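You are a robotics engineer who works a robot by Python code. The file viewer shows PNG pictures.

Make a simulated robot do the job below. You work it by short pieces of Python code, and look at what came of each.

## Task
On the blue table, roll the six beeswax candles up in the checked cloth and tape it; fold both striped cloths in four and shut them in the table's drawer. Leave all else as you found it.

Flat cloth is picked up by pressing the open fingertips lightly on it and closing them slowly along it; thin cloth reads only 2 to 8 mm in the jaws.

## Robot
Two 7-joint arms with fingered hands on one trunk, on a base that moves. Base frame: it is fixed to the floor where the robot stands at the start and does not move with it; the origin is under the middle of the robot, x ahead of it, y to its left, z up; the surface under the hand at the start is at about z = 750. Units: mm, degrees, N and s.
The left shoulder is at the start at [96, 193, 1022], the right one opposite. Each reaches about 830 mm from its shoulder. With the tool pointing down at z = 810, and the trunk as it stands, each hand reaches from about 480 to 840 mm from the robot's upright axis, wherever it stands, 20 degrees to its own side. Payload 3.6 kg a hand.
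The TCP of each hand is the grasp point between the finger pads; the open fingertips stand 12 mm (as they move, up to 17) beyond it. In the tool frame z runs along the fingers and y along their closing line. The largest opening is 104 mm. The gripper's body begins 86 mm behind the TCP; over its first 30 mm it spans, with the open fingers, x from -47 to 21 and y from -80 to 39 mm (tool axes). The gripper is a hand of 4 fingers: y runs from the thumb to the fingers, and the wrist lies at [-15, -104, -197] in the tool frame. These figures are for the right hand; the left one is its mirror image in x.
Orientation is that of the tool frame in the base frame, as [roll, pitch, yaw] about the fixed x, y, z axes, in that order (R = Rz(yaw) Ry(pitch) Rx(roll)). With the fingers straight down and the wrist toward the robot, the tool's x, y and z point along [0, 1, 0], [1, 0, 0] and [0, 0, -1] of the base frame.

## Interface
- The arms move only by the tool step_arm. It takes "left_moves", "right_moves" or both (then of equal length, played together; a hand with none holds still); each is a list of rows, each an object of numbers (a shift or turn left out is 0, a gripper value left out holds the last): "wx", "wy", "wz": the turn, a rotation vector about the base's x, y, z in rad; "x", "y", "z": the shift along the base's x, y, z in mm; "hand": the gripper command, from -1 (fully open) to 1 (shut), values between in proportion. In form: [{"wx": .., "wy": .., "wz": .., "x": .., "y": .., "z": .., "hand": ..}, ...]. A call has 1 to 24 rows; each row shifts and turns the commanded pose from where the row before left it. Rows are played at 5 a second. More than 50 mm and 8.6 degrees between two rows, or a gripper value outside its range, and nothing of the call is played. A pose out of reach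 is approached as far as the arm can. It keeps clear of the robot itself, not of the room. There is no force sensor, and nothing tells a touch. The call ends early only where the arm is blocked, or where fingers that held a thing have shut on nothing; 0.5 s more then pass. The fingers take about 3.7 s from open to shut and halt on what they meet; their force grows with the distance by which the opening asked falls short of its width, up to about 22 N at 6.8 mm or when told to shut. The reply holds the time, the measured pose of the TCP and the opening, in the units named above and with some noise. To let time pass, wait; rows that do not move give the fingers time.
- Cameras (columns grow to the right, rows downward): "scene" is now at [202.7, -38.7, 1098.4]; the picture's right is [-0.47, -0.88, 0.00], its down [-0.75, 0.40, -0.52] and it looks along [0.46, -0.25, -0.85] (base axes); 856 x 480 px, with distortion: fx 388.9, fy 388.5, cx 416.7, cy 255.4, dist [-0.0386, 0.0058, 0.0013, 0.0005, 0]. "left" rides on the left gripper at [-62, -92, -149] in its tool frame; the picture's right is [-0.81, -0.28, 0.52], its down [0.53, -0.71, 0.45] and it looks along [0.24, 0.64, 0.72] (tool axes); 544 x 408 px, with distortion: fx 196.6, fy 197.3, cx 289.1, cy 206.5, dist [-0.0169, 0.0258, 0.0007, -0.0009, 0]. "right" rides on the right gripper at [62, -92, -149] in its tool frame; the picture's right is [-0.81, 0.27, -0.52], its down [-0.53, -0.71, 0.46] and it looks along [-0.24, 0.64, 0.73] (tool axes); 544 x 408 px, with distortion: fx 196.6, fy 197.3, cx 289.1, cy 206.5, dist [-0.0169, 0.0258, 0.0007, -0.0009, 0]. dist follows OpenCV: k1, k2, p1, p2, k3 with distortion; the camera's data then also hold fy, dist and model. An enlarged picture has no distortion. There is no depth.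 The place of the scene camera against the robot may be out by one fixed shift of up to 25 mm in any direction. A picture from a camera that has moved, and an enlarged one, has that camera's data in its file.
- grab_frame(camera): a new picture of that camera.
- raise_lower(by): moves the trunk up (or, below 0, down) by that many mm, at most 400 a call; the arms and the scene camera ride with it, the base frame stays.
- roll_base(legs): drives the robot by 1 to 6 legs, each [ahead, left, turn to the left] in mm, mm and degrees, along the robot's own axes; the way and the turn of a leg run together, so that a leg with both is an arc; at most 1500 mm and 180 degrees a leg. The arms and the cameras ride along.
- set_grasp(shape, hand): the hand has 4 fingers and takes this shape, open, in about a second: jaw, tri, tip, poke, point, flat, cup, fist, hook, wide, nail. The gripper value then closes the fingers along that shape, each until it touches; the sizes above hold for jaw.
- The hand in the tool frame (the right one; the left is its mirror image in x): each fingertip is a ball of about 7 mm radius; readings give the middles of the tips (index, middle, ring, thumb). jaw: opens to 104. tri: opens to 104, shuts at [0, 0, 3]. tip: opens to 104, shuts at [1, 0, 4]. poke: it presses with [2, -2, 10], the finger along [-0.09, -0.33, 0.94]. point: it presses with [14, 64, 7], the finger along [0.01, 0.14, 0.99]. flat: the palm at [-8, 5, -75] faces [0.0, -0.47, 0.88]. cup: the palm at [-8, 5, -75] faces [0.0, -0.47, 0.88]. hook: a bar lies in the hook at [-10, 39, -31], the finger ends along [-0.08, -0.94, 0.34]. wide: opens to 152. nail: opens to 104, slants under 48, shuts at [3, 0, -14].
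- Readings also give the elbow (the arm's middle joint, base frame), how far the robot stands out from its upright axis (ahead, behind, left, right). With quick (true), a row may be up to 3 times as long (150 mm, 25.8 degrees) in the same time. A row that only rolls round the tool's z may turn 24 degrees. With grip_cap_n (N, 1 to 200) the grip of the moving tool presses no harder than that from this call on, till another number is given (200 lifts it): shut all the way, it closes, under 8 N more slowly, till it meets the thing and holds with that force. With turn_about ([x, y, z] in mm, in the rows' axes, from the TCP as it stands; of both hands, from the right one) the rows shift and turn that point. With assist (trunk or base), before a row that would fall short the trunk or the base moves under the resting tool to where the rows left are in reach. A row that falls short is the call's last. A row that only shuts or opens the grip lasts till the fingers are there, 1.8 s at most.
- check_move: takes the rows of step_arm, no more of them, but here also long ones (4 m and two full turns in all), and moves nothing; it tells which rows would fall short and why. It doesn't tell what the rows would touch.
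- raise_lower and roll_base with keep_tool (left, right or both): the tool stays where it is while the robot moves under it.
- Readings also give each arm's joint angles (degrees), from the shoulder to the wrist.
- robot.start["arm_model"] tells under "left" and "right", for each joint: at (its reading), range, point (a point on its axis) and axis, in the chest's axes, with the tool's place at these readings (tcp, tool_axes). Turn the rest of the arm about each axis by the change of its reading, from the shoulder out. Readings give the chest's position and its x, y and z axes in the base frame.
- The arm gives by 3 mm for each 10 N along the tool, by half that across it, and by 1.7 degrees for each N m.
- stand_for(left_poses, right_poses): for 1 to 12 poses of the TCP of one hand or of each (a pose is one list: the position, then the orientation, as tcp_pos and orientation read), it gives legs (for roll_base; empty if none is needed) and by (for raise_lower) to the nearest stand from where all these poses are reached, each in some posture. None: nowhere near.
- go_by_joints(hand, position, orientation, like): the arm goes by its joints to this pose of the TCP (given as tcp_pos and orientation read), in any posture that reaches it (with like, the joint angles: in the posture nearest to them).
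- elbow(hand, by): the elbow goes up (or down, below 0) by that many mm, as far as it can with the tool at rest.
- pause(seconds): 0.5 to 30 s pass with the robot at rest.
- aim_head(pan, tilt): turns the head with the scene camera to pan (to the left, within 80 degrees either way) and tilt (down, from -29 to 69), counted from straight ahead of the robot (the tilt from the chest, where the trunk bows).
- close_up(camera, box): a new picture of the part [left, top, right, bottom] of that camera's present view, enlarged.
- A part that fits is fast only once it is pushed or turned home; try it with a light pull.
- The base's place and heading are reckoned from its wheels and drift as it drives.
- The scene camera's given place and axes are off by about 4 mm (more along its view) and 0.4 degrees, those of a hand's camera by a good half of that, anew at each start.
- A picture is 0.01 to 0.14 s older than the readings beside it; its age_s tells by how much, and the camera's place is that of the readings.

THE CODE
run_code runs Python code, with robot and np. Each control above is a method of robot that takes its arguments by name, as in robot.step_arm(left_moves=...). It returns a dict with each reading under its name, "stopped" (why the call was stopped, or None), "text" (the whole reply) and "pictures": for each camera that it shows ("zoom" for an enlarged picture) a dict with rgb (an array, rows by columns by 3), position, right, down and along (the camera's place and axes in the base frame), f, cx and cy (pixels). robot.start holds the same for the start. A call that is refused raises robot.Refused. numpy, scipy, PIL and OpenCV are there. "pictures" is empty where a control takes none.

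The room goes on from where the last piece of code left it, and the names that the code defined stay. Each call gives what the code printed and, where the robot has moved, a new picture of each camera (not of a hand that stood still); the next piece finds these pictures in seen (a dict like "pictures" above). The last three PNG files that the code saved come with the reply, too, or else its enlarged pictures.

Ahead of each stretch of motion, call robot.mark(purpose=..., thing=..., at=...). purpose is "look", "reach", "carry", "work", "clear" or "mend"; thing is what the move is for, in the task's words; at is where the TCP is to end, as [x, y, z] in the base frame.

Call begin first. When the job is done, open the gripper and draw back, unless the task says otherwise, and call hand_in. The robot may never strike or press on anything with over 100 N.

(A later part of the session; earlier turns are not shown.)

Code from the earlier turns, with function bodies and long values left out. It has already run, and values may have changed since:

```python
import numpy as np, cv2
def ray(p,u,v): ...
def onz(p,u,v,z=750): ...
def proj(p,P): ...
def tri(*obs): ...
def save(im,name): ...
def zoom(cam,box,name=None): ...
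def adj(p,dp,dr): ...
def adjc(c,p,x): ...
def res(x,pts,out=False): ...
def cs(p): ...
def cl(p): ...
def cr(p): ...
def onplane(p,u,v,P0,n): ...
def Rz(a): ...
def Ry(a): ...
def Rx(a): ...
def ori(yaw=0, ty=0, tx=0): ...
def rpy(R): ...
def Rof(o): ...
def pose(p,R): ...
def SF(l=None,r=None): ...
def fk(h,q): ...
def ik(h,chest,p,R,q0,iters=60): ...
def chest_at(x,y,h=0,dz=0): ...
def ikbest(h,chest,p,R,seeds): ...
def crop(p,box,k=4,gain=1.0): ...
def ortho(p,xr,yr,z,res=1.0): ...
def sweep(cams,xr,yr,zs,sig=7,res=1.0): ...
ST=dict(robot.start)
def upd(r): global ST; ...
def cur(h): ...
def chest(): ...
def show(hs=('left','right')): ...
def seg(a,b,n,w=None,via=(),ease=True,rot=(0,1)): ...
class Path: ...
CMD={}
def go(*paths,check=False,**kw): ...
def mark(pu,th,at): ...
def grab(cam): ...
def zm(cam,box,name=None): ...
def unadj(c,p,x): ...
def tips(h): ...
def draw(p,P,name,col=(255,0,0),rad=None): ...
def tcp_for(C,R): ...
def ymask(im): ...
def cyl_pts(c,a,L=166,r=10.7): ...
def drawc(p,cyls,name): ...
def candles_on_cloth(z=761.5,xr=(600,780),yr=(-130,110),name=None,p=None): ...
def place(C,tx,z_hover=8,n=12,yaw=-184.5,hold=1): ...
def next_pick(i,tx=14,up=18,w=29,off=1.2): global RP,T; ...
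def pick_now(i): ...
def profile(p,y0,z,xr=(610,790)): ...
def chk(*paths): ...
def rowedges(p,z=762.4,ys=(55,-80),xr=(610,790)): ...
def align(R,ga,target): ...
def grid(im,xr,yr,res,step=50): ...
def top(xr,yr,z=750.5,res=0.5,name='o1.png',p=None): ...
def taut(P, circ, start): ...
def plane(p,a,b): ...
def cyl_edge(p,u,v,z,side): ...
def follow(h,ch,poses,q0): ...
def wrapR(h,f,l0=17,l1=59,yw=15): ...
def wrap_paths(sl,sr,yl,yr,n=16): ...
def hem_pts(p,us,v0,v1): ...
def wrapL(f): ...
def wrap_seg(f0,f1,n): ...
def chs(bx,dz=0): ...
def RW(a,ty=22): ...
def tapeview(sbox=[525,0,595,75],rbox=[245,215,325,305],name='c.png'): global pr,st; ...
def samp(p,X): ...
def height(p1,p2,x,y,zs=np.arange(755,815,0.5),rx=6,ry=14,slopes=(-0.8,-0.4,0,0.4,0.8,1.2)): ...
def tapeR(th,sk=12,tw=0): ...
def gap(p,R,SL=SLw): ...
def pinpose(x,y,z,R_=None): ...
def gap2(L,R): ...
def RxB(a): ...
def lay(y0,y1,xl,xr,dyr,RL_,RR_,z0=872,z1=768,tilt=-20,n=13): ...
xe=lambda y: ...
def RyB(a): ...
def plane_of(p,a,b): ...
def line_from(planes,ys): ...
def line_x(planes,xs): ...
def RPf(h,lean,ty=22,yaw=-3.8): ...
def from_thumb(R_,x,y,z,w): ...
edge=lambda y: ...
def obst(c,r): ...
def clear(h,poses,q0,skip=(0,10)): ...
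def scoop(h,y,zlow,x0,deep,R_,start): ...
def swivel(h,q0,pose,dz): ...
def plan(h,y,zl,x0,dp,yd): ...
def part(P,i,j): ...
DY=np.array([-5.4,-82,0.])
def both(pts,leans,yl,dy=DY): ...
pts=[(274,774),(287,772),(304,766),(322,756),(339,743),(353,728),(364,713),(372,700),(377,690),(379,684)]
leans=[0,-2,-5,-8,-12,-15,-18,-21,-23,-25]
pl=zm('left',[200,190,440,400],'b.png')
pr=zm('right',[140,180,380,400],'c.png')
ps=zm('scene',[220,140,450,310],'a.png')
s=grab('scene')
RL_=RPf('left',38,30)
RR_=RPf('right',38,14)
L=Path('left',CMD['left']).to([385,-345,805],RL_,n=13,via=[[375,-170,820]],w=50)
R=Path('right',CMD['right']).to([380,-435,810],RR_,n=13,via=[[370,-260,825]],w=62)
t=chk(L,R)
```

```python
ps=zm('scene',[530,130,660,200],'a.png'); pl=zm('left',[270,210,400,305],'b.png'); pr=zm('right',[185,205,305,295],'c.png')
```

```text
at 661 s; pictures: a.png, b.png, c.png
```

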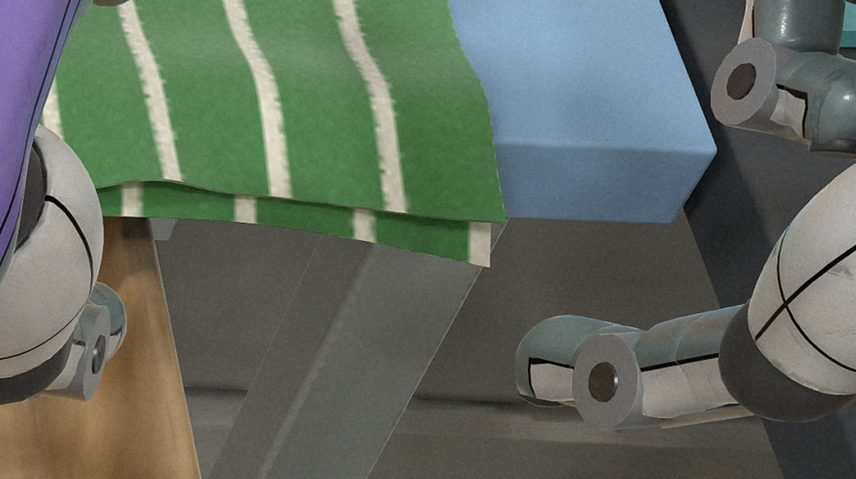

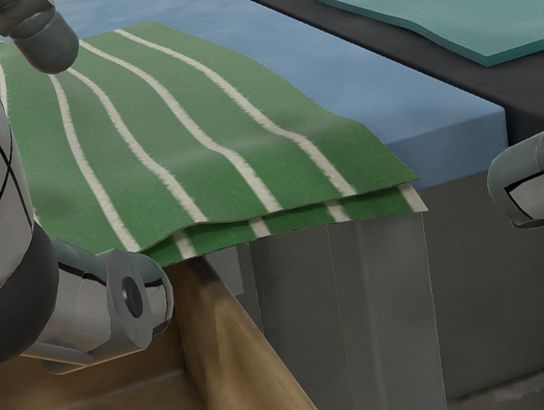

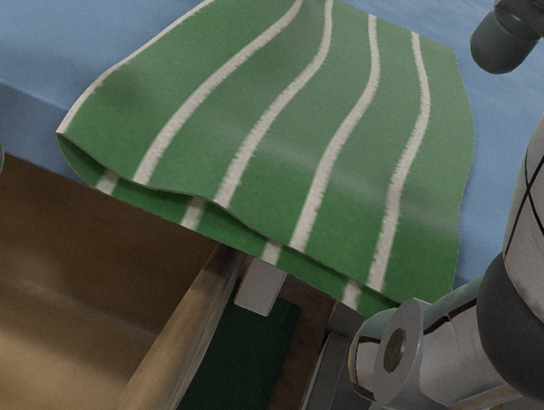

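```python
print('top',tri((pl,134,250),(pr,139,182)))
for a,b,c in [((173,180),(200,220),(219,204)),((281,197),(274,211),(296,249)),((396,211),(349,194),(374,288))]: print('top',tri((ps,*a),(pl,*b),(pr,*c)))
print('top corner',tri((ps,504,221),(pl,417,179)))
for a,b,c in [((132,217),(189,258),(186,228)),((246,222),(263,237),(267,263)),((365,242),(341,222),(348,307))]: print('bot',tri((ps,*a),(pl,*b),(pr,*c)))
print('bot corner',tri((ps,490,267),(pl,428,210)), 'spine',onplane(pr,58,133,np.array([437,-340,0]),np.array([1,-0.06,0])),'bot near spine',onplane(pr,103,191,np.array([437,-340,0]),np.array([1,-0.06,0])))
print('table corner',tri((ps,716,152),(pl,505,108)),'low',tri((ps,672,222),(pl,508,150)))
wall=[plane_of(ps,(150,220),(201,475)),plane_of(pl,(205,262),(330,408)),plane_of(pr,(245,255),(165,408))]; print('wall outer top',line_x(wall,[350,450]))
```

```text
top (array([ 443.9, -364.8,  745.1]), [0.3, 0.3])
top (array([ 438.4, -387.3,  750.1]), [1.3, 1.7, 0.8])
top (array([ 438.9, -412.2,  745.1]), [1.4, 1.7, 0.8])
top (array([ 435.7, -436.8,  744.1]), [1.3, 1.6, 0.7])
top corner (array([ 429.9, -457.4,  745.6]), [1.1, 1.1])
bot (array([ 438.4, -381.5,  739.5]), [1.1, 1.5, 0.7])
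bot (array([ 437.7, -406.3,  738.6]), [1.2, 1.5, 0.5])
bot (array([ 434.3, -432.2,  736.6]), [1.5, 1.8, 0.6])
bot corner (array([ 424.7, -456.3,  737.4]), [1.1, 1.1]) spine [ 436.9 -341.3  753.8] bot near spine [ 435.9 -357.9  742.9]
table corner (array([ 446.5, -506.3,  750.4]), [1.0, 1.0]) low (array([ 435.4, -497.1,  741.2]), [1.6, 1.6])
wall outer top [array([ 350. , -394.3,  713. ]), array([ 450. , -398.9,  710.7])]
at 661 s; pictures: none, as the robot has not moved
```

```python
def scoop2(h,y,zlow,x0,deep,R_):
    e=edge(y); w0=max(48,(767-zlow)/R_[2,1]-14)
    P=Path(h,CMD[h]).to(from_thumb(R_,x0,y,zlow,w0),R_,n=7,w=w0,via=[from_thumb(R_,x0-22,y,zlow+14,w0)])
    dw=(w0-16)/7
    seq=[(x0+8,zlow,w0),(e-12,zlow+2,w0),(e-10.5,zlow+9,w0-dw*0.7),(e-10,(zlow+9+745)/2,w0-dw*1.7),(e-9.5,745,w0-dw*2.8),(e-8,752,w0-dw*3.9),(e-6,756.5,w0-dw*5),(e-6+deep/2,758.5,w0-dw*6),(e-6+deep,759.5,16)]
    for x,z,w in seq: P.add(from_thumb(R_,x,y,z,w),R_,w)
    return P
L=scoop2('left',-362,727,425,6,RL_); R=scoop2('right',-439,723,417,5,RR_)
for h,P in (('left',L),('right',R)): print(clear(h,[(a,b) for a,b,w in P.pts],ST[h+'_joint angles'],skip=(0,1,10,11)), [round(w) for a,b,w in P.pts])
print(gap2(L,R)); t=chk(L,R)
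```

```text
{'worst': (31.4, 8, 7, 0), 'err': np.float64(0.5), 'qmin': array([ 95.,  10., -87.,  80., -23., -59., 106.]), 'qmax': array([ 99.,  18., -86., 105., -16., -43., 113.])} [51, 51, 51, 51, 51, 51, 51, 51, 51, 47, 42, 37, 31, 26, 21, 16]
{'worst': (24.6, 6, 16, 1), 'err': np.float64(0.5), 'qmin': array([100.,  63., -94., 103., -26., -44., 111.]), 'qmax': array([105.,  76., -93., 126., -17., -35., 120.])} [57, 57, 57, 57, 57, 57, 57, 57, 57, 53, 47, 41, 34, 28, 22, 16]
20.4
every row is in reach
left fingertips at the last pose, as now bent (base frame): [[491.0, -365.0, 788.0], [441.0, -329.0, 798.0], [441.0, -310.0, 794.0], [440.0, -361.0, 749.0]]
right fingertips at the last pose, as now bent (base frame): [[491.0, -441.0, 791.0], [428.0, -458.0, 803.0], [421.0, -475.0, 804.0], [429.0, -437.0, 745.0]]
at 661 s; pictures: scene
```

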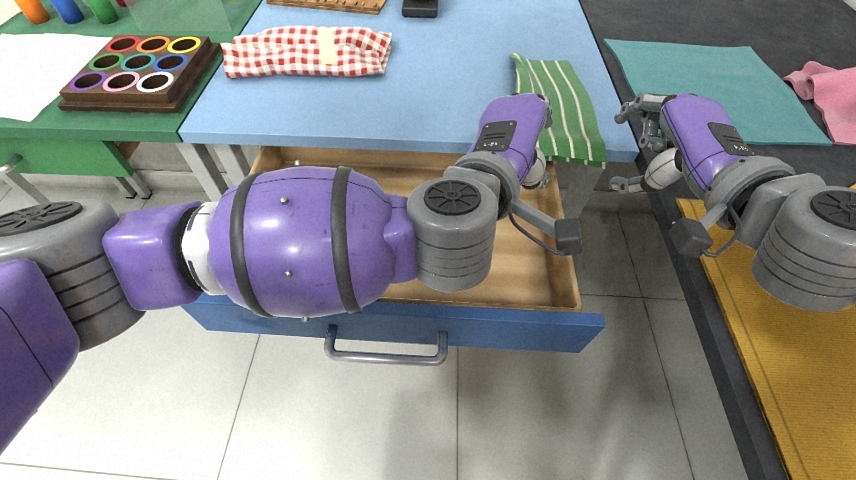

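```python
ok=go(L.hold(1),R.hold(1),grip_cap_n=8); show(); print(tips('left')[[0,3]],tips('right')[[0,3]])
ps=zm('scene',[500,100,640,190],'a.png'); pl=zm('left',[260,180,420,300],'b.png'); pr=zm('right',[160,180,320,300],'c.png')
```

```text
t 665.3 stopped None base [-192.5, -196.3, 0.0] chest [-113.7, -198.1, 1033.7]
  left [463.9, -361.3, 771.5] [138.0, 23.6, 66.6] w 18.7 q [99.0, 11.6, -87.1, 83.4, -18.1, -44.7, 111.9] el [180.0, 27.0, 878.0]
  right [458.0, -440.0, 771.1] [141.6, -11.3, 94.8] w 17.9 q [105.1, 64.6, -94.1, 107.0, -19.0, -36.3, 115.4] el [49.0, -661.0, 960.0]
[[ 472.8 -363.9  776.1]
 [ 453.2 -361.9  760.7]] [[ 468.1 -439.5  774.6]
 [ 446.3 -437.8  760.5]]
at 666 s; pictures: scene, right, left, a.png, b.png, c.png
```

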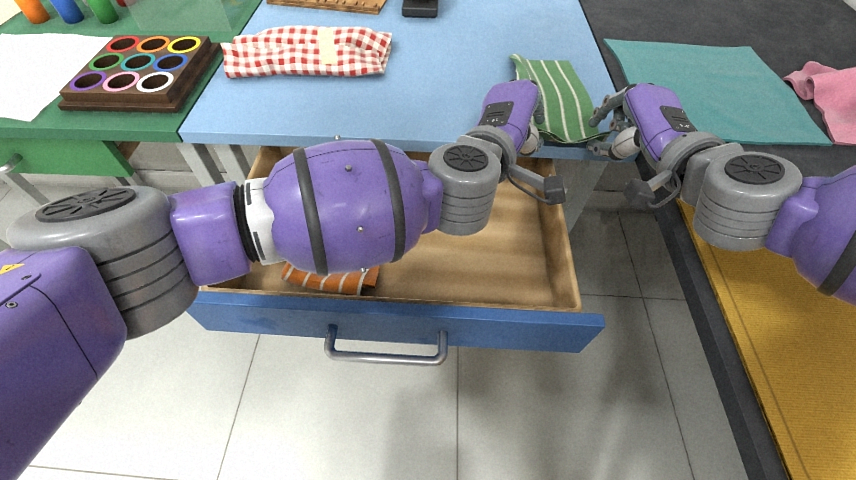

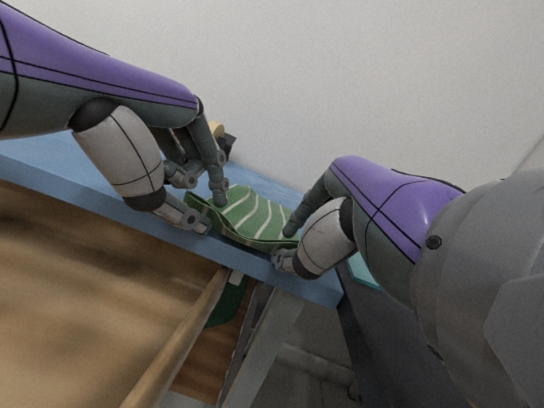

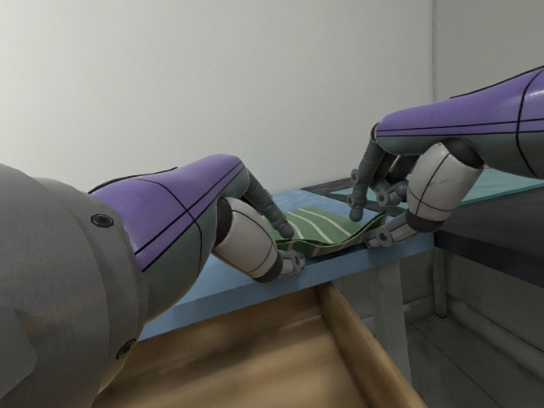

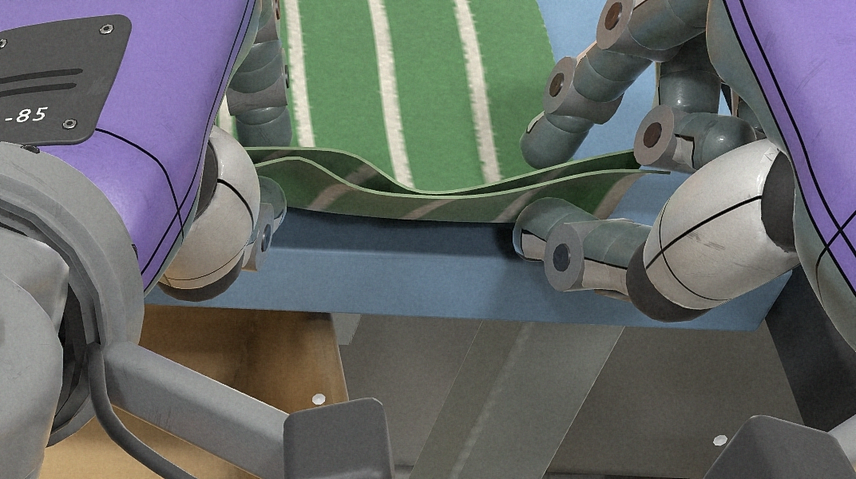

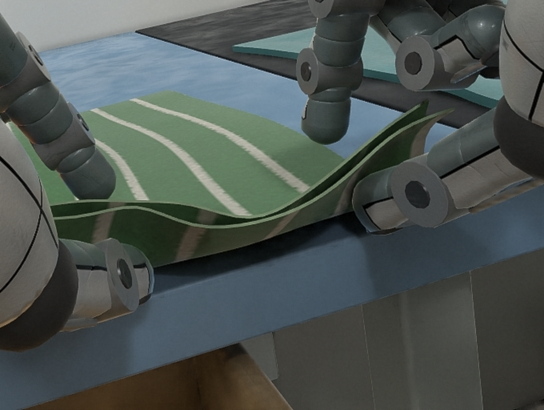

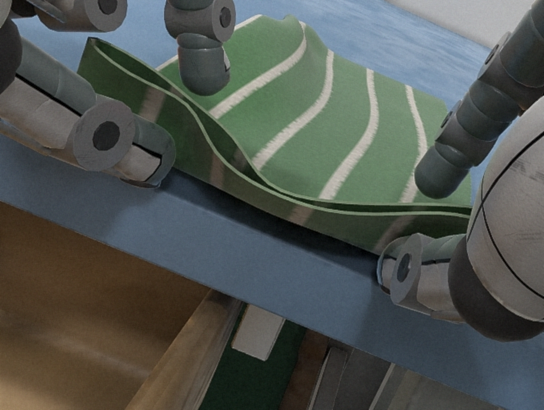

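```python
L=Path('left',CMD['left']); R=Path('right',CMD['right'])
for w in (11,7,3,0,0,0):
    L.add(from_thumb(RL_,455.5,-362,760,max(w,4)),RL_,w); R.add(from_thumb(RR_,449.5,-439,760,max(w,4)),RR_,w)
ok=go(L,R,grip_cap_n=8); show(); print(ST['left_fingertips'],ST['right_fingertips'])
pl=zm('left',[260,180,420,300],'b.png'); pr=zm('right',[160,180,320,300],'c.png')
if ok:
    mark('carry','green striped cloth',[375,-222,684])
    L=Path('left',CMD['left']).to([436,-352,860],RPf('left',19,30),n=6)
    R=Path('right',CMD['right']).to([431,-436,860],RPf('right',19,14),n=6)
    t=chk(L,R)
    if 'every row' in t: ok=go(L,R)
    show(); print(ST['left_fingertips'],ST['right_fingertips'])
    ps=zm('scene',[500,20,700,180],'a.png')
```

```text
t 668.7 stopped None base [-192.5, -196.3, 0.0] chest [-113.5, -198.1, 1033.6]
  left [460.1, -360.8, 768.2] [138.0, 23.6, 66.6] w 0.0 q [98.3, 11.8, -87.0, 84.1, -18.8, -45.1, 111.9] el [178.0, 29.0, 875.0]
  right [453.9, -439.7, 768.5] [141.5, -11.3, 94.8] w 0.0 q [104.3, 65.0, -93.9, 107.7, -19.8, -36.8, 115.8] el [46.0, -662.0, 959.0]
[[-1.6, 6.1, 4.8], [8.6, -4.1, -56.2], [24.9, -6.1, -63.5], [0.6, -7.5, 5.0]] [[1.0, 4.4, 4.0], [-9.0, -3.8, -55.8], [-24.9, -5.7, -64.3], [0.0, -9.4, 4.2]]
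every row is in reach
left fingertips at the last pose, as now bent (base frame): [[442.0, -356.0, 859.0], [420.0, -315.0, 900.0], [419.0, -297.0, 899.0], [430.0, -354.0, 854.0]]
right fingertips at the last pose, as now bent (base frame): [[436.0, -434.0, 858.0], [408.0, -456.0, 908.0], [404.0, -474.0, 911.0], [423.0, -434.0, 853.0]]
t 670.5 stopped None base [-192.5, -196.3, 0.0] chest [-113.6, -198.2, 1034.3]
  left [435.7, -352.3, 860.2] [158.5, 28.6, 75.7] w 0.0 q [116.5, 15.2, -84.9, 94.4, 26.8, -55.4, 97.2] el [208.0, 47.0, 970.0]
  right [431.1, -435.3, 860.4] [160.8, -13.2, 90.6] w 0.0 q [137.6, 67.2, -106.4, 113.3, 43.6, -41.7, 76.5] el [46.0, -668.0, 1042.0]
[[-1.6, 6.1, 4.8], [9.3, -2.3, -59.7], [24.9, -5.0, -65.7], [0.6, -7.5, 5.0]] [[1.0, 4.4, 4.0], [-9.5, -3.9, -58.3], [-25.3, -4.6, -66.0], [0.0, -9.4, 4.2]]
at 671 s; pictures: scene, right, left, b.png, c.png, a.png
```

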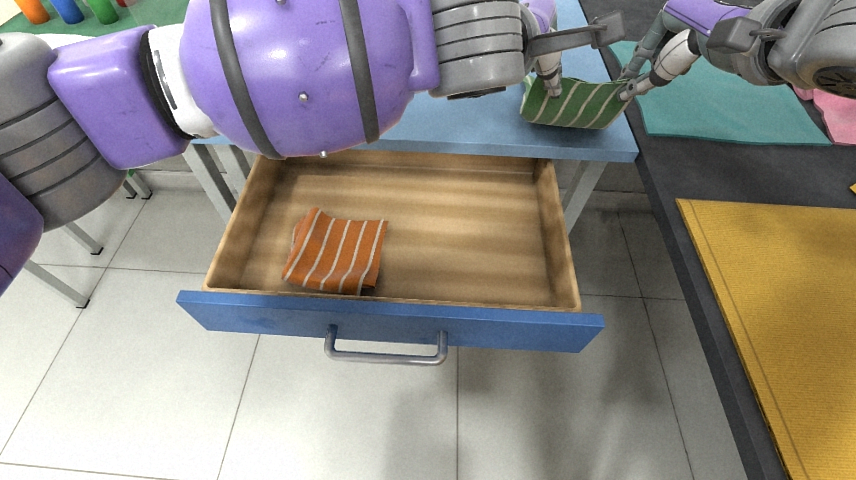

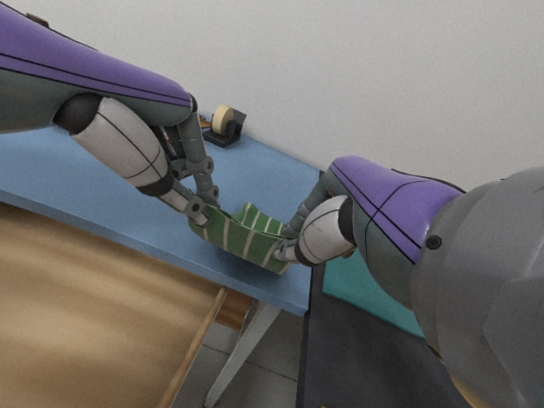

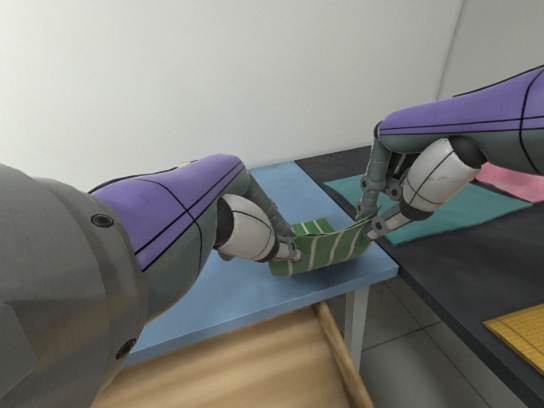

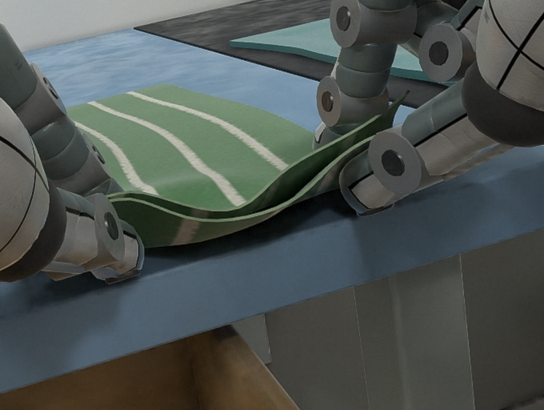

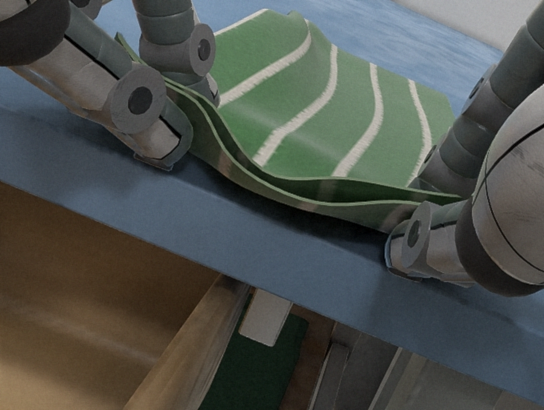

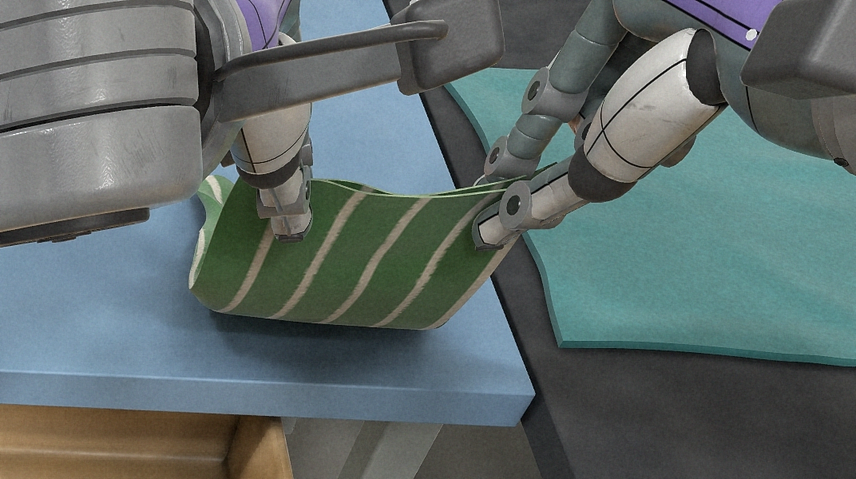

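```python
DY=np.array([-5.5,-84,0.])
L=Path('left',CMD['left']); R=Path('right',CMD['right'])
seq=[[412,-345,975],[398,-290,1005],[393,-228,985]]
L.to([392,-222,903],RPf('left',0,30),n=16,via=seq,rot=(0,0.6)); R.to(np.array([392,-222,903])+DY,RPf('right',0,14),n=16,via=[np.array(a)+DY for a in seq],rot=(0,0.6))
print(np.array([a for a,b,w in L.pts]).round())
t=chk(L,R)
if 'every row' in t: ok=go(L.hold(2),R.hold(2))
show()
ps=zm('scene',[400,30,600,250],'a.png'); pl=zm('left',[255,190,405,335],'b.png'); pr=zm('right',[170,185,320,330],'c.png')
```

```text
[[ 434. -351.  868.]
 [ 432. -350.  879.]
 [ 429. -348.  893.]
 [ 425. -345.  909.]
 [ 421. -339.  925.]
 [ 416. -331.  943.]
 [ 411. -319.  959.]
 [ 406. -304.  971.]
 [ 401. -284.  978.]
 [ 398. -264.  975.]
 [ 395. -248.  965.]
 [ 394. -236.  951.]
 [ 393. -229.  936.]
 [ 392. -225.  922.]
 [ 392. -223.  911.]
 [ 392. -222.  903.]]
every row is in reach
left fingertips at the last pose, as now bent (base frame): [[397.0, -226.0, 899.0], [392.0, -184.0, 950.0], [391.0, -167.0, 948.0], [384.0, -224.0, 899.0]]
right fingertips at the last pose, as now bent (base frame): [[391.0, -304.0, 899.0], [382.0, -328.0, 958.0], [379.0, -345.0, 961.0], [377.0, -304.0, 899.0]]
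t 674.3 stopped None base [-192.5, -196.3, 0.0] chest [-113.5, -198.1, 1033.7]
  left [391.9, -222.1, 902.8] [-180.0, 30.4, 86.5] w 0.0 q [121.7, 35.8, -75.5, 106.7, 63.0, -63.4, 81.0] el [173.0, 153.0, 1005.0]
  right [386.3, -305.3, 902.8] [-179.8, -13.9, 85.9] w 0.0 q [142.3, 48.0, -96.3, 112.0, 70.2, -66.8, 78.4] el [124.0, -604.0, 1080.0]
at 675 s; pictures: scene, right, left, a.png, b.png, c.png
```

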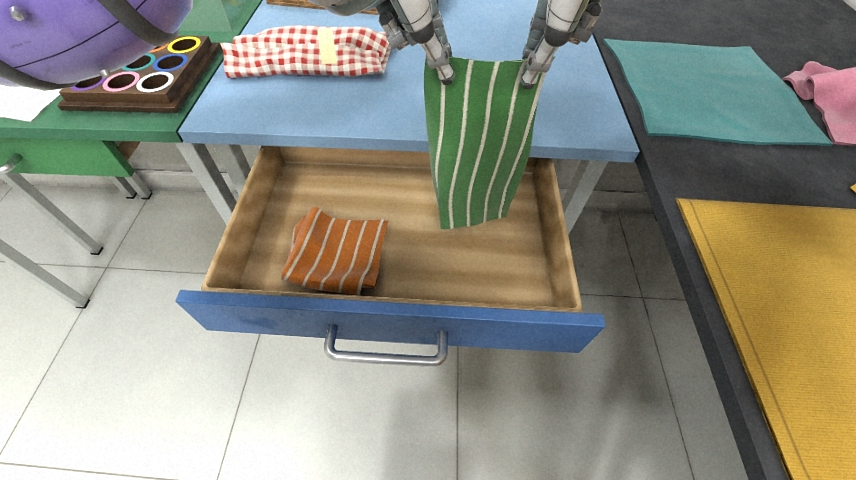

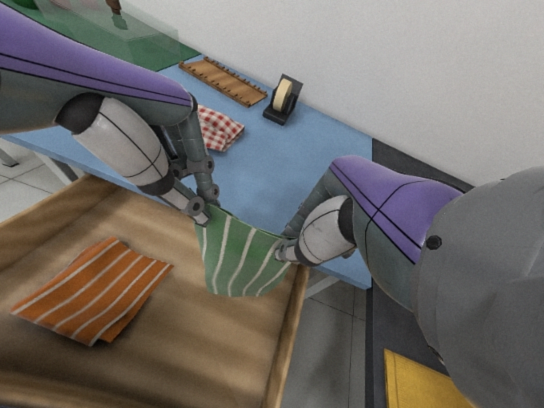

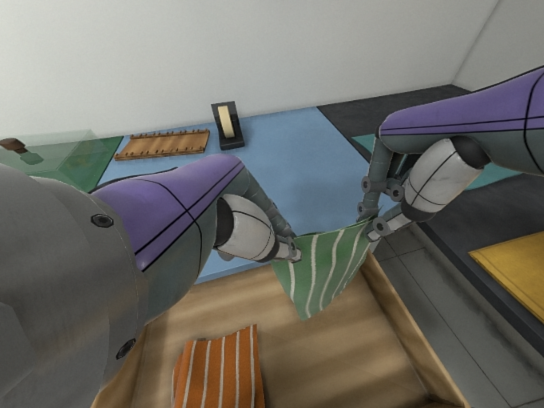

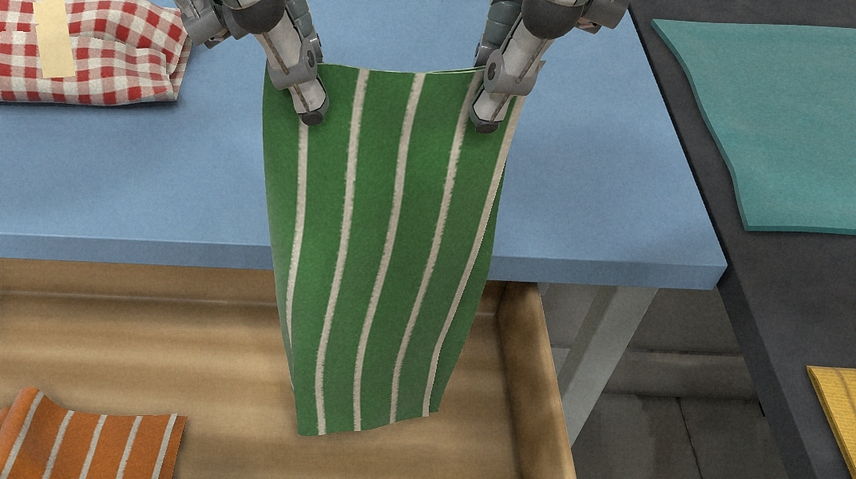

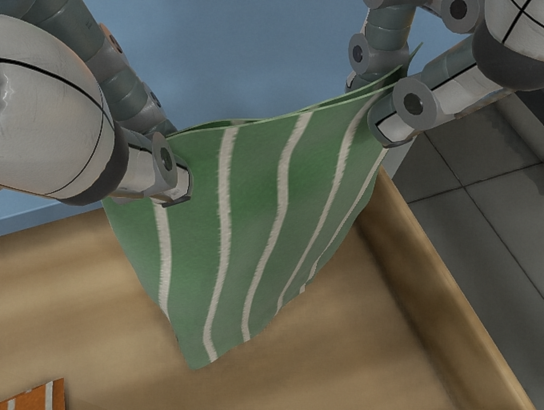

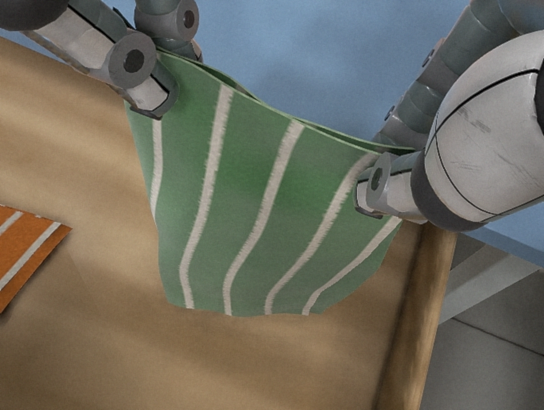

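```python
TT=[tri((ps,*a),(pl,*b),(pr,*c)) for a,b,c in [((322,434),(213,361),(190,309)),((358,431),(246,341),(228,316)),((393,423),(278,313),(267,313)),((426,416),(302,292),(305,315))]]
print(TT); print('top',tri((ps,363,69),(pl,231,126),(pr,228,87)),tri((ps,419,73),(pl,306,112),(pr,298,123)))
zt=np.mean([a[0][2] for a in TT]); print(zt)
if 660<zt<680:
    mark('work','green striped cloth',[372,-222,684])
    pts=[(391,896),(386,887),(378,878),(367,867),(354,855),(340,841),(325,826),(310,811),(296,797),(284,786),(274,778),(269,774)]
    L=Path('left',CMD['left']); R=Path('right',CMD['right'])
    for x,z in pts:
        p_=np.array([x-6*(392-x)/123,-222-0.066*(x-392),z]); L.add(p_,RPf('left',0,30)); R.add(p_+DY,RPf('right',0,14))
    t=chk(L,R)
    if 'every row' in t: ok=go(L,R)
    show()
    pl=zm('left',[200,130,440,340],'b.png'); pr=zm('right',[140,120,380,340],'c.png')
```

```text
[(array([ 375.6, -246.2,  661.8]), [0.8, 1.6, 1.0]), (array([ 378.7, -270.9,  661.5]), [1.1, 1.5, 0.7]), (array([ 386.7, -296. ,  661.8]), [1.1, 0.8, 1.6]), (array([ 393.6, -319.8,  660.1]), [1.3, 0.9, 0.6])]
top (array([ 389.6, -246.5,  909.9]), [0.6, 0.7, 1.1]) (array([ 385.6, -271.1,  910.5]), [0.5, 0.7, 1.0])
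661.3221733286257
every row is in reach
left fingertips at the last pose, as now bent (base frame): [[268.0, -218.0, 770.0], [263.0, -176.0, 821.0], [262.0, -159.0, 819.0], [254.0, -216.0, 770.0]]
right fingertips at the last pose, as now bent (base frame): [[262.0, -296.0, 770.0], [253.0, -320.0, 829.0], [251.0, -337.0, 832.0], [248.0, -296.0, 770.0]]
t 677.7 stopped None base [-192.5, -196.3, 0.0] chest [-113.7, -198.1, 1034.8]
  left [262.4, -214.2, 773.6] [-180.0, 30.4, 86.5] w 0.0 q [102.7, 44.5, -83.8, 133.7, 32.2, -65.5, 102.0] el [127.0, 192.0, 927.0]
  right [257.0, -297.7, 773.6] [-179.7, -13.9, 85.8] w 0.0 q [127.4, 55.3, -105.8, 140.6, 39.1, -71.2, 104.9] el [101.0, -632.0, 1017.0]
at 678 s; pictures: scene, right, left, b.png, c.png
```

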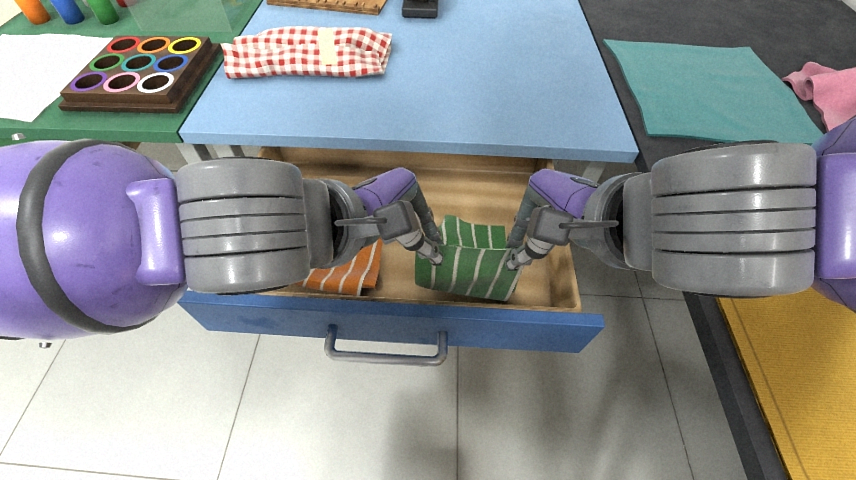

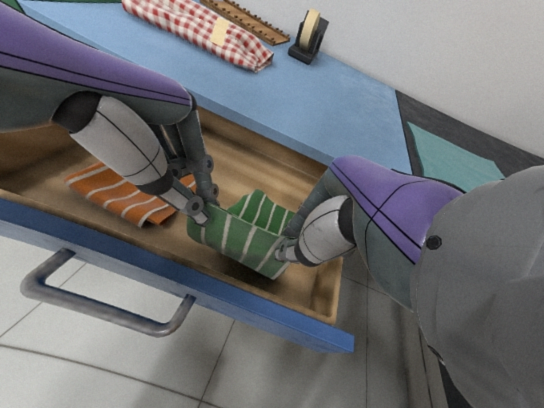

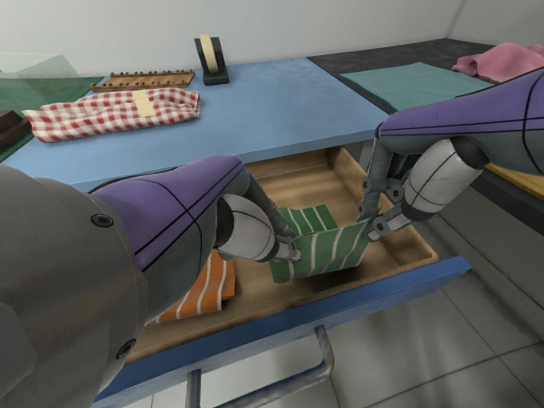

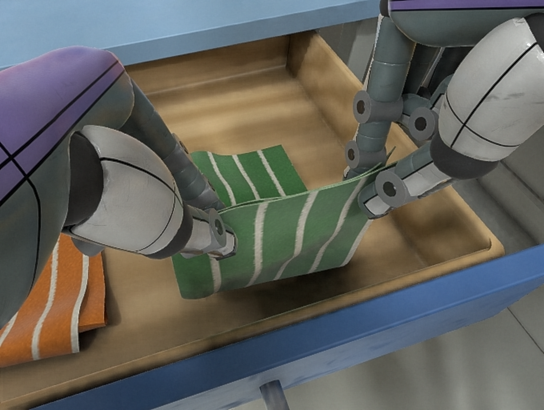

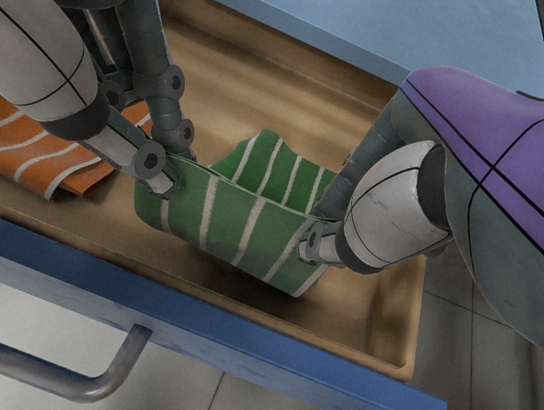

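```python
for a,b in [((209,153),(281,139)),((235,154),(299,156)),((259,150),(322,168))]: print(tri((pl,*a),(pr,*b)))
print('corner',onz(pl,281,145,650))
ps=zm('scene',[405,200,535,310],'a.png')
```

```text
(array([ 408.6, -257.6,  650.5]), [0.1, 0.1])
(array([ 397.4, -280.5,  650.2]), [0.7, 0.7])
(array([ 399.5, -307.2,  642.8]), [0.7, 0.7])
corner [ 392.9 -327.1  650. ]
at 678 s; pictures: a.png
```

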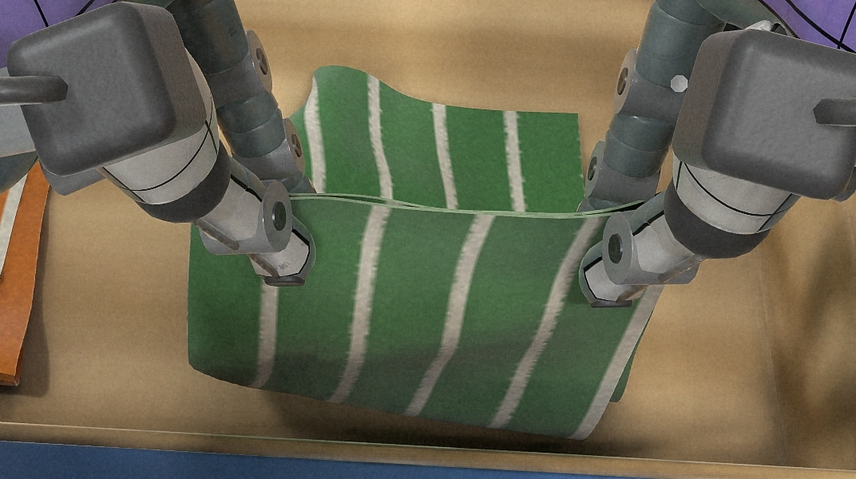

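```python
pts=[(269,774),(282,772),(299,766),(317,756),(334,743),(348,728),(359,713),(367,701),(372,692),(374,687)]
leans=[0,-2,-5,-8,-12,-15,-18,-21,-23,-25]
L=Path('left',CMD['left']); R=Path('right',CMD['right'])
for (x,z),le in zip(pts,leans):
    p_=np.array([x,-214+(-224+214)*(x-263)/111,z]); L.add(p_,RPf('left',le,30)); R.add(p_+DY,RPf('right',le,14))
for h,P in (('left',L),('right',R)): print(clear(h,[(a,b) for a,b,w in P.pts],ST[h+'_joint angles'])['worst'])
t=chk(L,R)
if 'every row' in t: ok=go(L,R)
show()
pl=zm('left',[200,150,440,360],'b.png'); pr=zm('right',[140,140,380,360],'c.png'); ps=zm('scene',[370,150,590,320],'a.png')
```

```text
(17.7, 9, 3, 0)
(15.1, 9, 3, 0)
every row is in reach
left fingertips at the last pose, as now bent (base frame): [[377.0, -228.0, 681.0], [394.0, -188.0, 730.0], [392.0, -170.0, 729.0], [364.0, -226.0, 687.0]]
right fingertips at the last pose, as now bent (base frame): [[371.0, -305.0, 681.0], [387.0, -332.0, 738.0], [386.0, -349.0, 741.0], [358.0, -306.0, 687.0]]
t 681.0 stopped None base [-192.5, -196.3, 0.0] chest [-113.6, -198.1, 1033.9]
  left [373.3, -224.6, 687.5] [-151.8, 27.3, 100.0] w 0.0 q [106.6, 27.9, -86.0, 84.2, 75.2, -54.2, 68.3] el [176.0, 113.0, 924.0]
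  right [368.4, -308.0, 686.0] [-154.4, -12.6, 80.4] w 0.0 q [122.7, 39.0, -106.4, 90.6, 81.1, -54.8, 65.8] el [160.0, -567.0, 995.0]
at 681 s; pictures: scene, right, left, b.png, c.png, a.png
```

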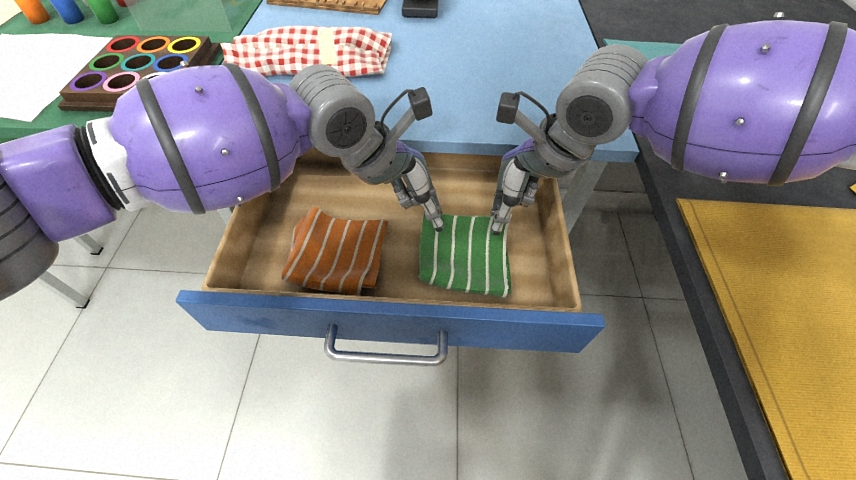

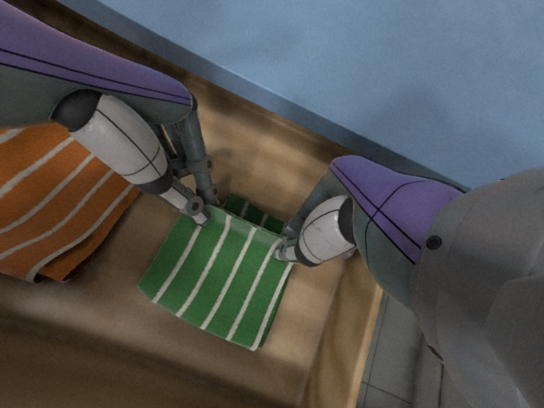

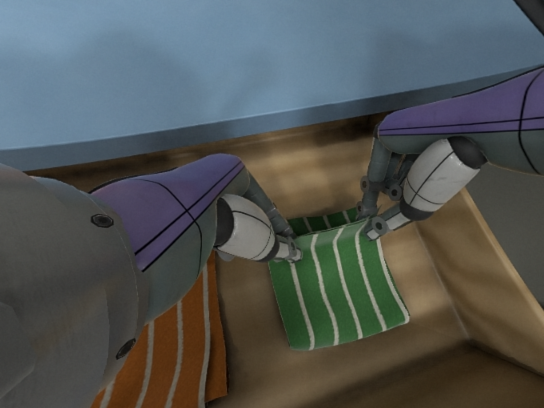

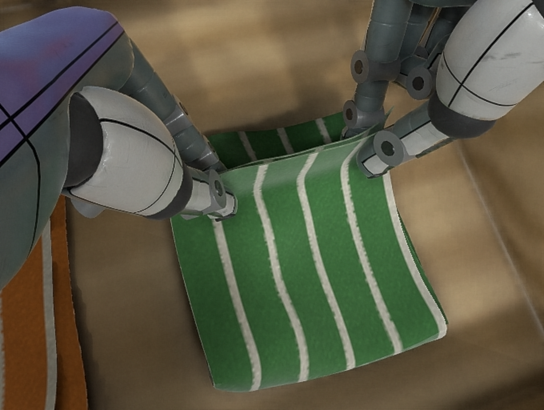

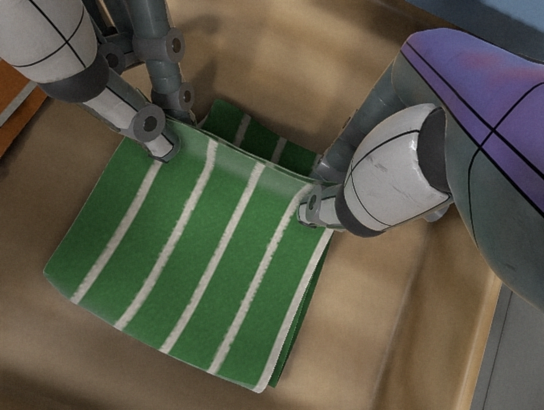

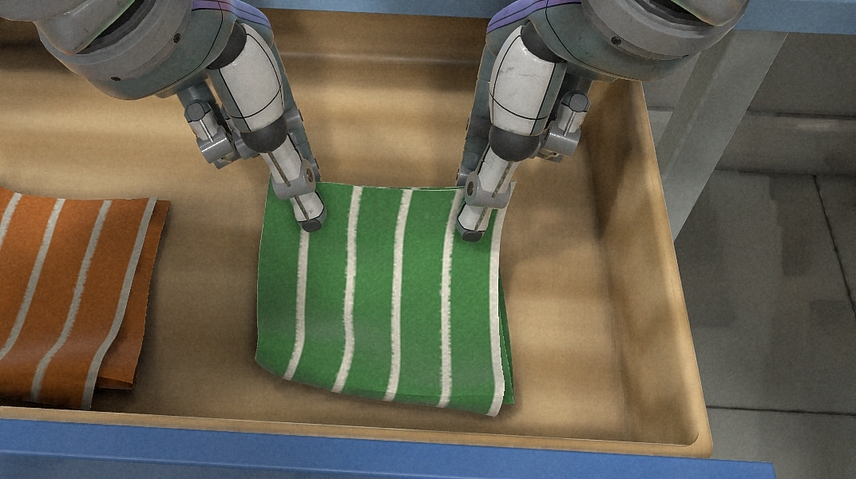

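```python
import inspect
show()
print(CMD)
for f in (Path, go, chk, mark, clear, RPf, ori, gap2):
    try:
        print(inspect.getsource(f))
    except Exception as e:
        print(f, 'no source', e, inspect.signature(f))
p=grab('scene')
```

```text
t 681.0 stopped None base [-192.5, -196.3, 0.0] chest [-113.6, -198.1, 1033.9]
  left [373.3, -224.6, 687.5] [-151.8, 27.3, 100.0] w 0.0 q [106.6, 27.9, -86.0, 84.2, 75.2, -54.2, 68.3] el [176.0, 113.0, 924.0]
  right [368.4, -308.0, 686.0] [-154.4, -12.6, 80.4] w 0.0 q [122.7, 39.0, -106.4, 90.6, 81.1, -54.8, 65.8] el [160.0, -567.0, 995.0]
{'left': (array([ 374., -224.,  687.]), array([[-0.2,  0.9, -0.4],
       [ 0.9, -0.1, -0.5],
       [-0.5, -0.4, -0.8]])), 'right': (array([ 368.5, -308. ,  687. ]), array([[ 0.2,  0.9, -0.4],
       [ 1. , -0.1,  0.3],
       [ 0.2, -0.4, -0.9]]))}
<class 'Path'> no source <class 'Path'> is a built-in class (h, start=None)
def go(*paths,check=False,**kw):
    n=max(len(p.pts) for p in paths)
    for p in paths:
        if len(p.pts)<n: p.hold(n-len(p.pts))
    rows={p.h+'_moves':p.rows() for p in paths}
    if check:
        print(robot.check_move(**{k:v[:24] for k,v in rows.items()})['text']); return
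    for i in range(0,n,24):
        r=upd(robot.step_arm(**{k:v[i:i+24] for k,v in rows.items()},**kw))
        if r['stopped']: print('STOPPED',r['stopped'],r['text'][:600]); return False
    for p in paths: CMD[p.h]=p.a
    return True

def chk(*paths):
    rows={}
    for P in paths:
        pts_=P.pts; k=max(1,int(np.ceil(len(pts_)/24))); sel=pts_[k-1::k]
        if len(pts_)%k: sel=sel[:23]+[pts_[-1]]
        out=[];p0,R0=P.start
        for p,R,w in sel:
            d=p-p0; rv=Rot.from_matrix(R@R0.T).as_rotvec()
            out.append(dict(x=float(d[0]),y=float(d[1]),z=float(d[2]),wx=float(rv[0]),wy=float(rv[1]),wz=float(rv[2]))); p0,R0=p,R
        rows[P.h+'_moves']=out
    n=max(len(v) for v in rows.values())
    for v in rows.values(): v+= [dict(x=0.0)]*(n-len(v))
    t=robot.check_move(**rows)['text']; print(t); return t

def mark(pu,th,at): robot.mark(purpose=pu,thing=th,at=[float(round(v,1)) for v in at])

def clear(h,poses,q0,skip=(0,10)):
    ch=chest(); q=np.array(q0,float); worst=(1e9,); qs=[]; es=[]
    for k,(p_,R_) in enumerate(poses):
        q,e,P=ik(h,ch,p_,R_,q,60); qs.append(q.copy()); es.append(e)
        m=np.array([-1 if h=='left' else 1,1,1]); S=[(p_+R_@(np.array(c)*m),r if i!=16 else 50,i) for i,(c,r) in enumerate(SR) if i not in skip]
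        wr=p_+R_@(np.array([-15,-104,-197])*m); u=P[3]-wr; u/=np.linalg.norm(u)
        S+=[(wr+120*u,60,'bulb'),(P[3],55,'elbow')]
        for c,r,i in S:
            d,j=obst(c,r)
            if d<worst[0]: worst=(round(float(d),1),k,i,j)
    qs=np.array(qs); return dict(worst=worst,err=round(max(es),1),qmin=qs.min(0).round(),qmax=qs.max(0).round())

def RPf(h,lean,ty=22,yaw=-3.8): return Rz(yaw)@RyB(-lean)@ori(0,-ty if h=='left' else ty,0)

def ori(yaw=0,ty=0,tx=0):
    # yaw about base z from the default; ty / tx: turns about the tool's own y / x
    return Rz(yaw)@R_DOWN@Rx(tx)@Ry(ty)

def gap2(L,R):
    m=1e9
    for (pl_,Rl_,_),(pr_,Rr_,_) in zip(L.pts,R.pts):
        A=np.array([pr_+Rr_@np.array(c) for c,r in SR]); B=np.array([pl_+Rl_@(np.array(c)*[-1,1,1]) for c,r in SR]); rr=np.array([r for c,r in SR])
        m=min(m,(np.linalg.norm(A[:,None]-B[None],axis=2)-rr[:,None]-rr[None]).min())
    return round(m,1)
at 681 s; pictures: none, as the robot has not moved
```

```python
L=Path('left',CMD['left']); R=Path('right',CMD['right'])
for d,w in [([0,0,0],6),([1.5,0,1],12),([2,0,1.5],17),([2.5,0,1.5],22),([3,0,2],26),([4,0,3],28),([3,0,7],28),([0,0,14],28),([-4,0,24],28),([-6,0,30],28)]:
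    L.add(L.a[0]+np.array(d),None,w); R.add(R.a[0]+np.array(d),None,w)
print(gap2(L,R))
t=chk(L,R)
if 'every row' in t:
    mark('clear','green striped cloth',R.a[0])
    go(L,R); show()
```

```text
24.9
every row is in reach
left fingertips at the last pose, as now bent (base frame): [[383.0, -228.0, 765.0], [400.0, -188.0, 814.0], [398.0, -170.0, 813.0], [370.0, -226.0, 771.0]]
right fingertips at the last pose, as now bent (base frame): [[377.0, -305.0, 765.0], [393.0, -332.0, 822.0], [392.0, -349.0, 825.0], [364.0, -306.0, 771.0]]
t 684.1 stopped None base [-192.5, -196.3, 0.0] chest [-114.0, -198.1, 1034.8]
  left [379.5, -223.7, 771.2] [-151.7, 27.2, 100.1] w 29.2 q [113.9, 29.0, -82.1, 87.7, 80.5, -62.7, 69.9] el [184.0, 119.0, 963.0]
  right [373.3, -308.2, 770.6] [-154.1, -12.6, 80.2] w 26.9 q [131.3, 40.5, -103.4, 93.0, 88.7, -63.2, 64.0] el [156.0, -573.0, 1036.0]
at 684 s; pictures: scene, right, left
```

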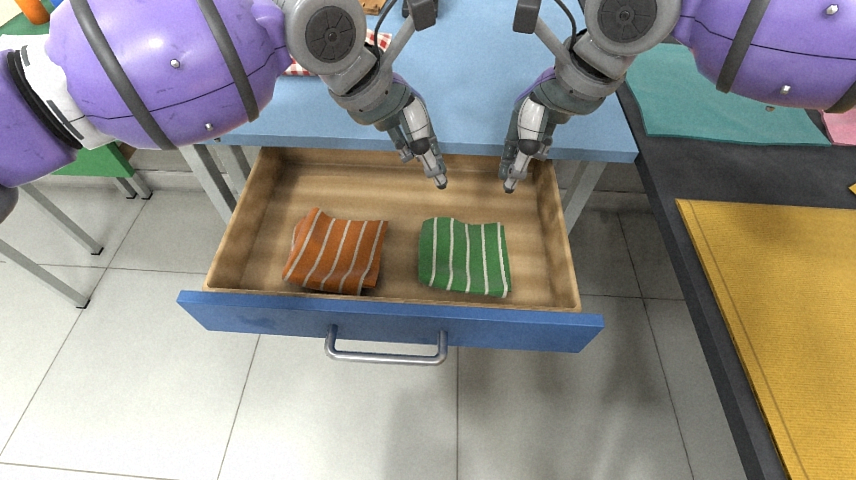

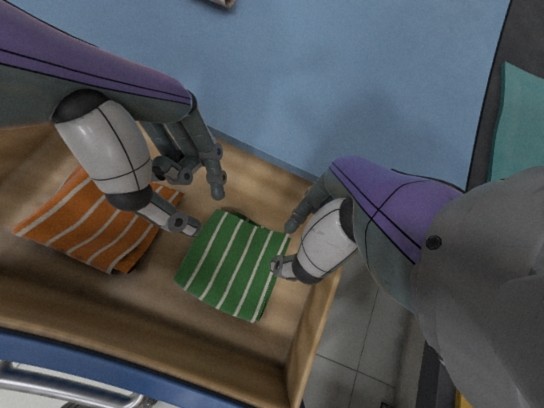

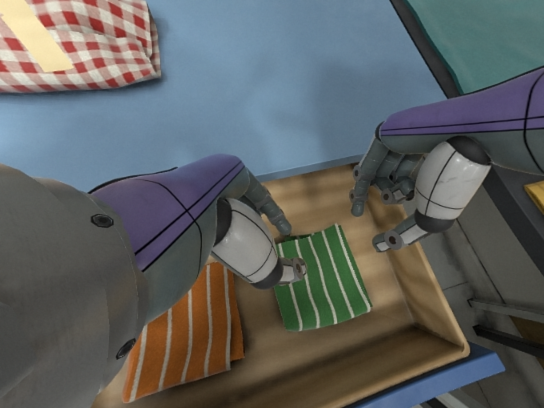

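```python
z1=zm('scene',[260,170,540,327],'z1.png')
z2=zm('right',[150,180,320,340],'z2.png')
z3=zm('left',[250,205,400,345],'z3.png')
```

```text
at 684 s; pictures: z1.png, z2.png, z3.png
```

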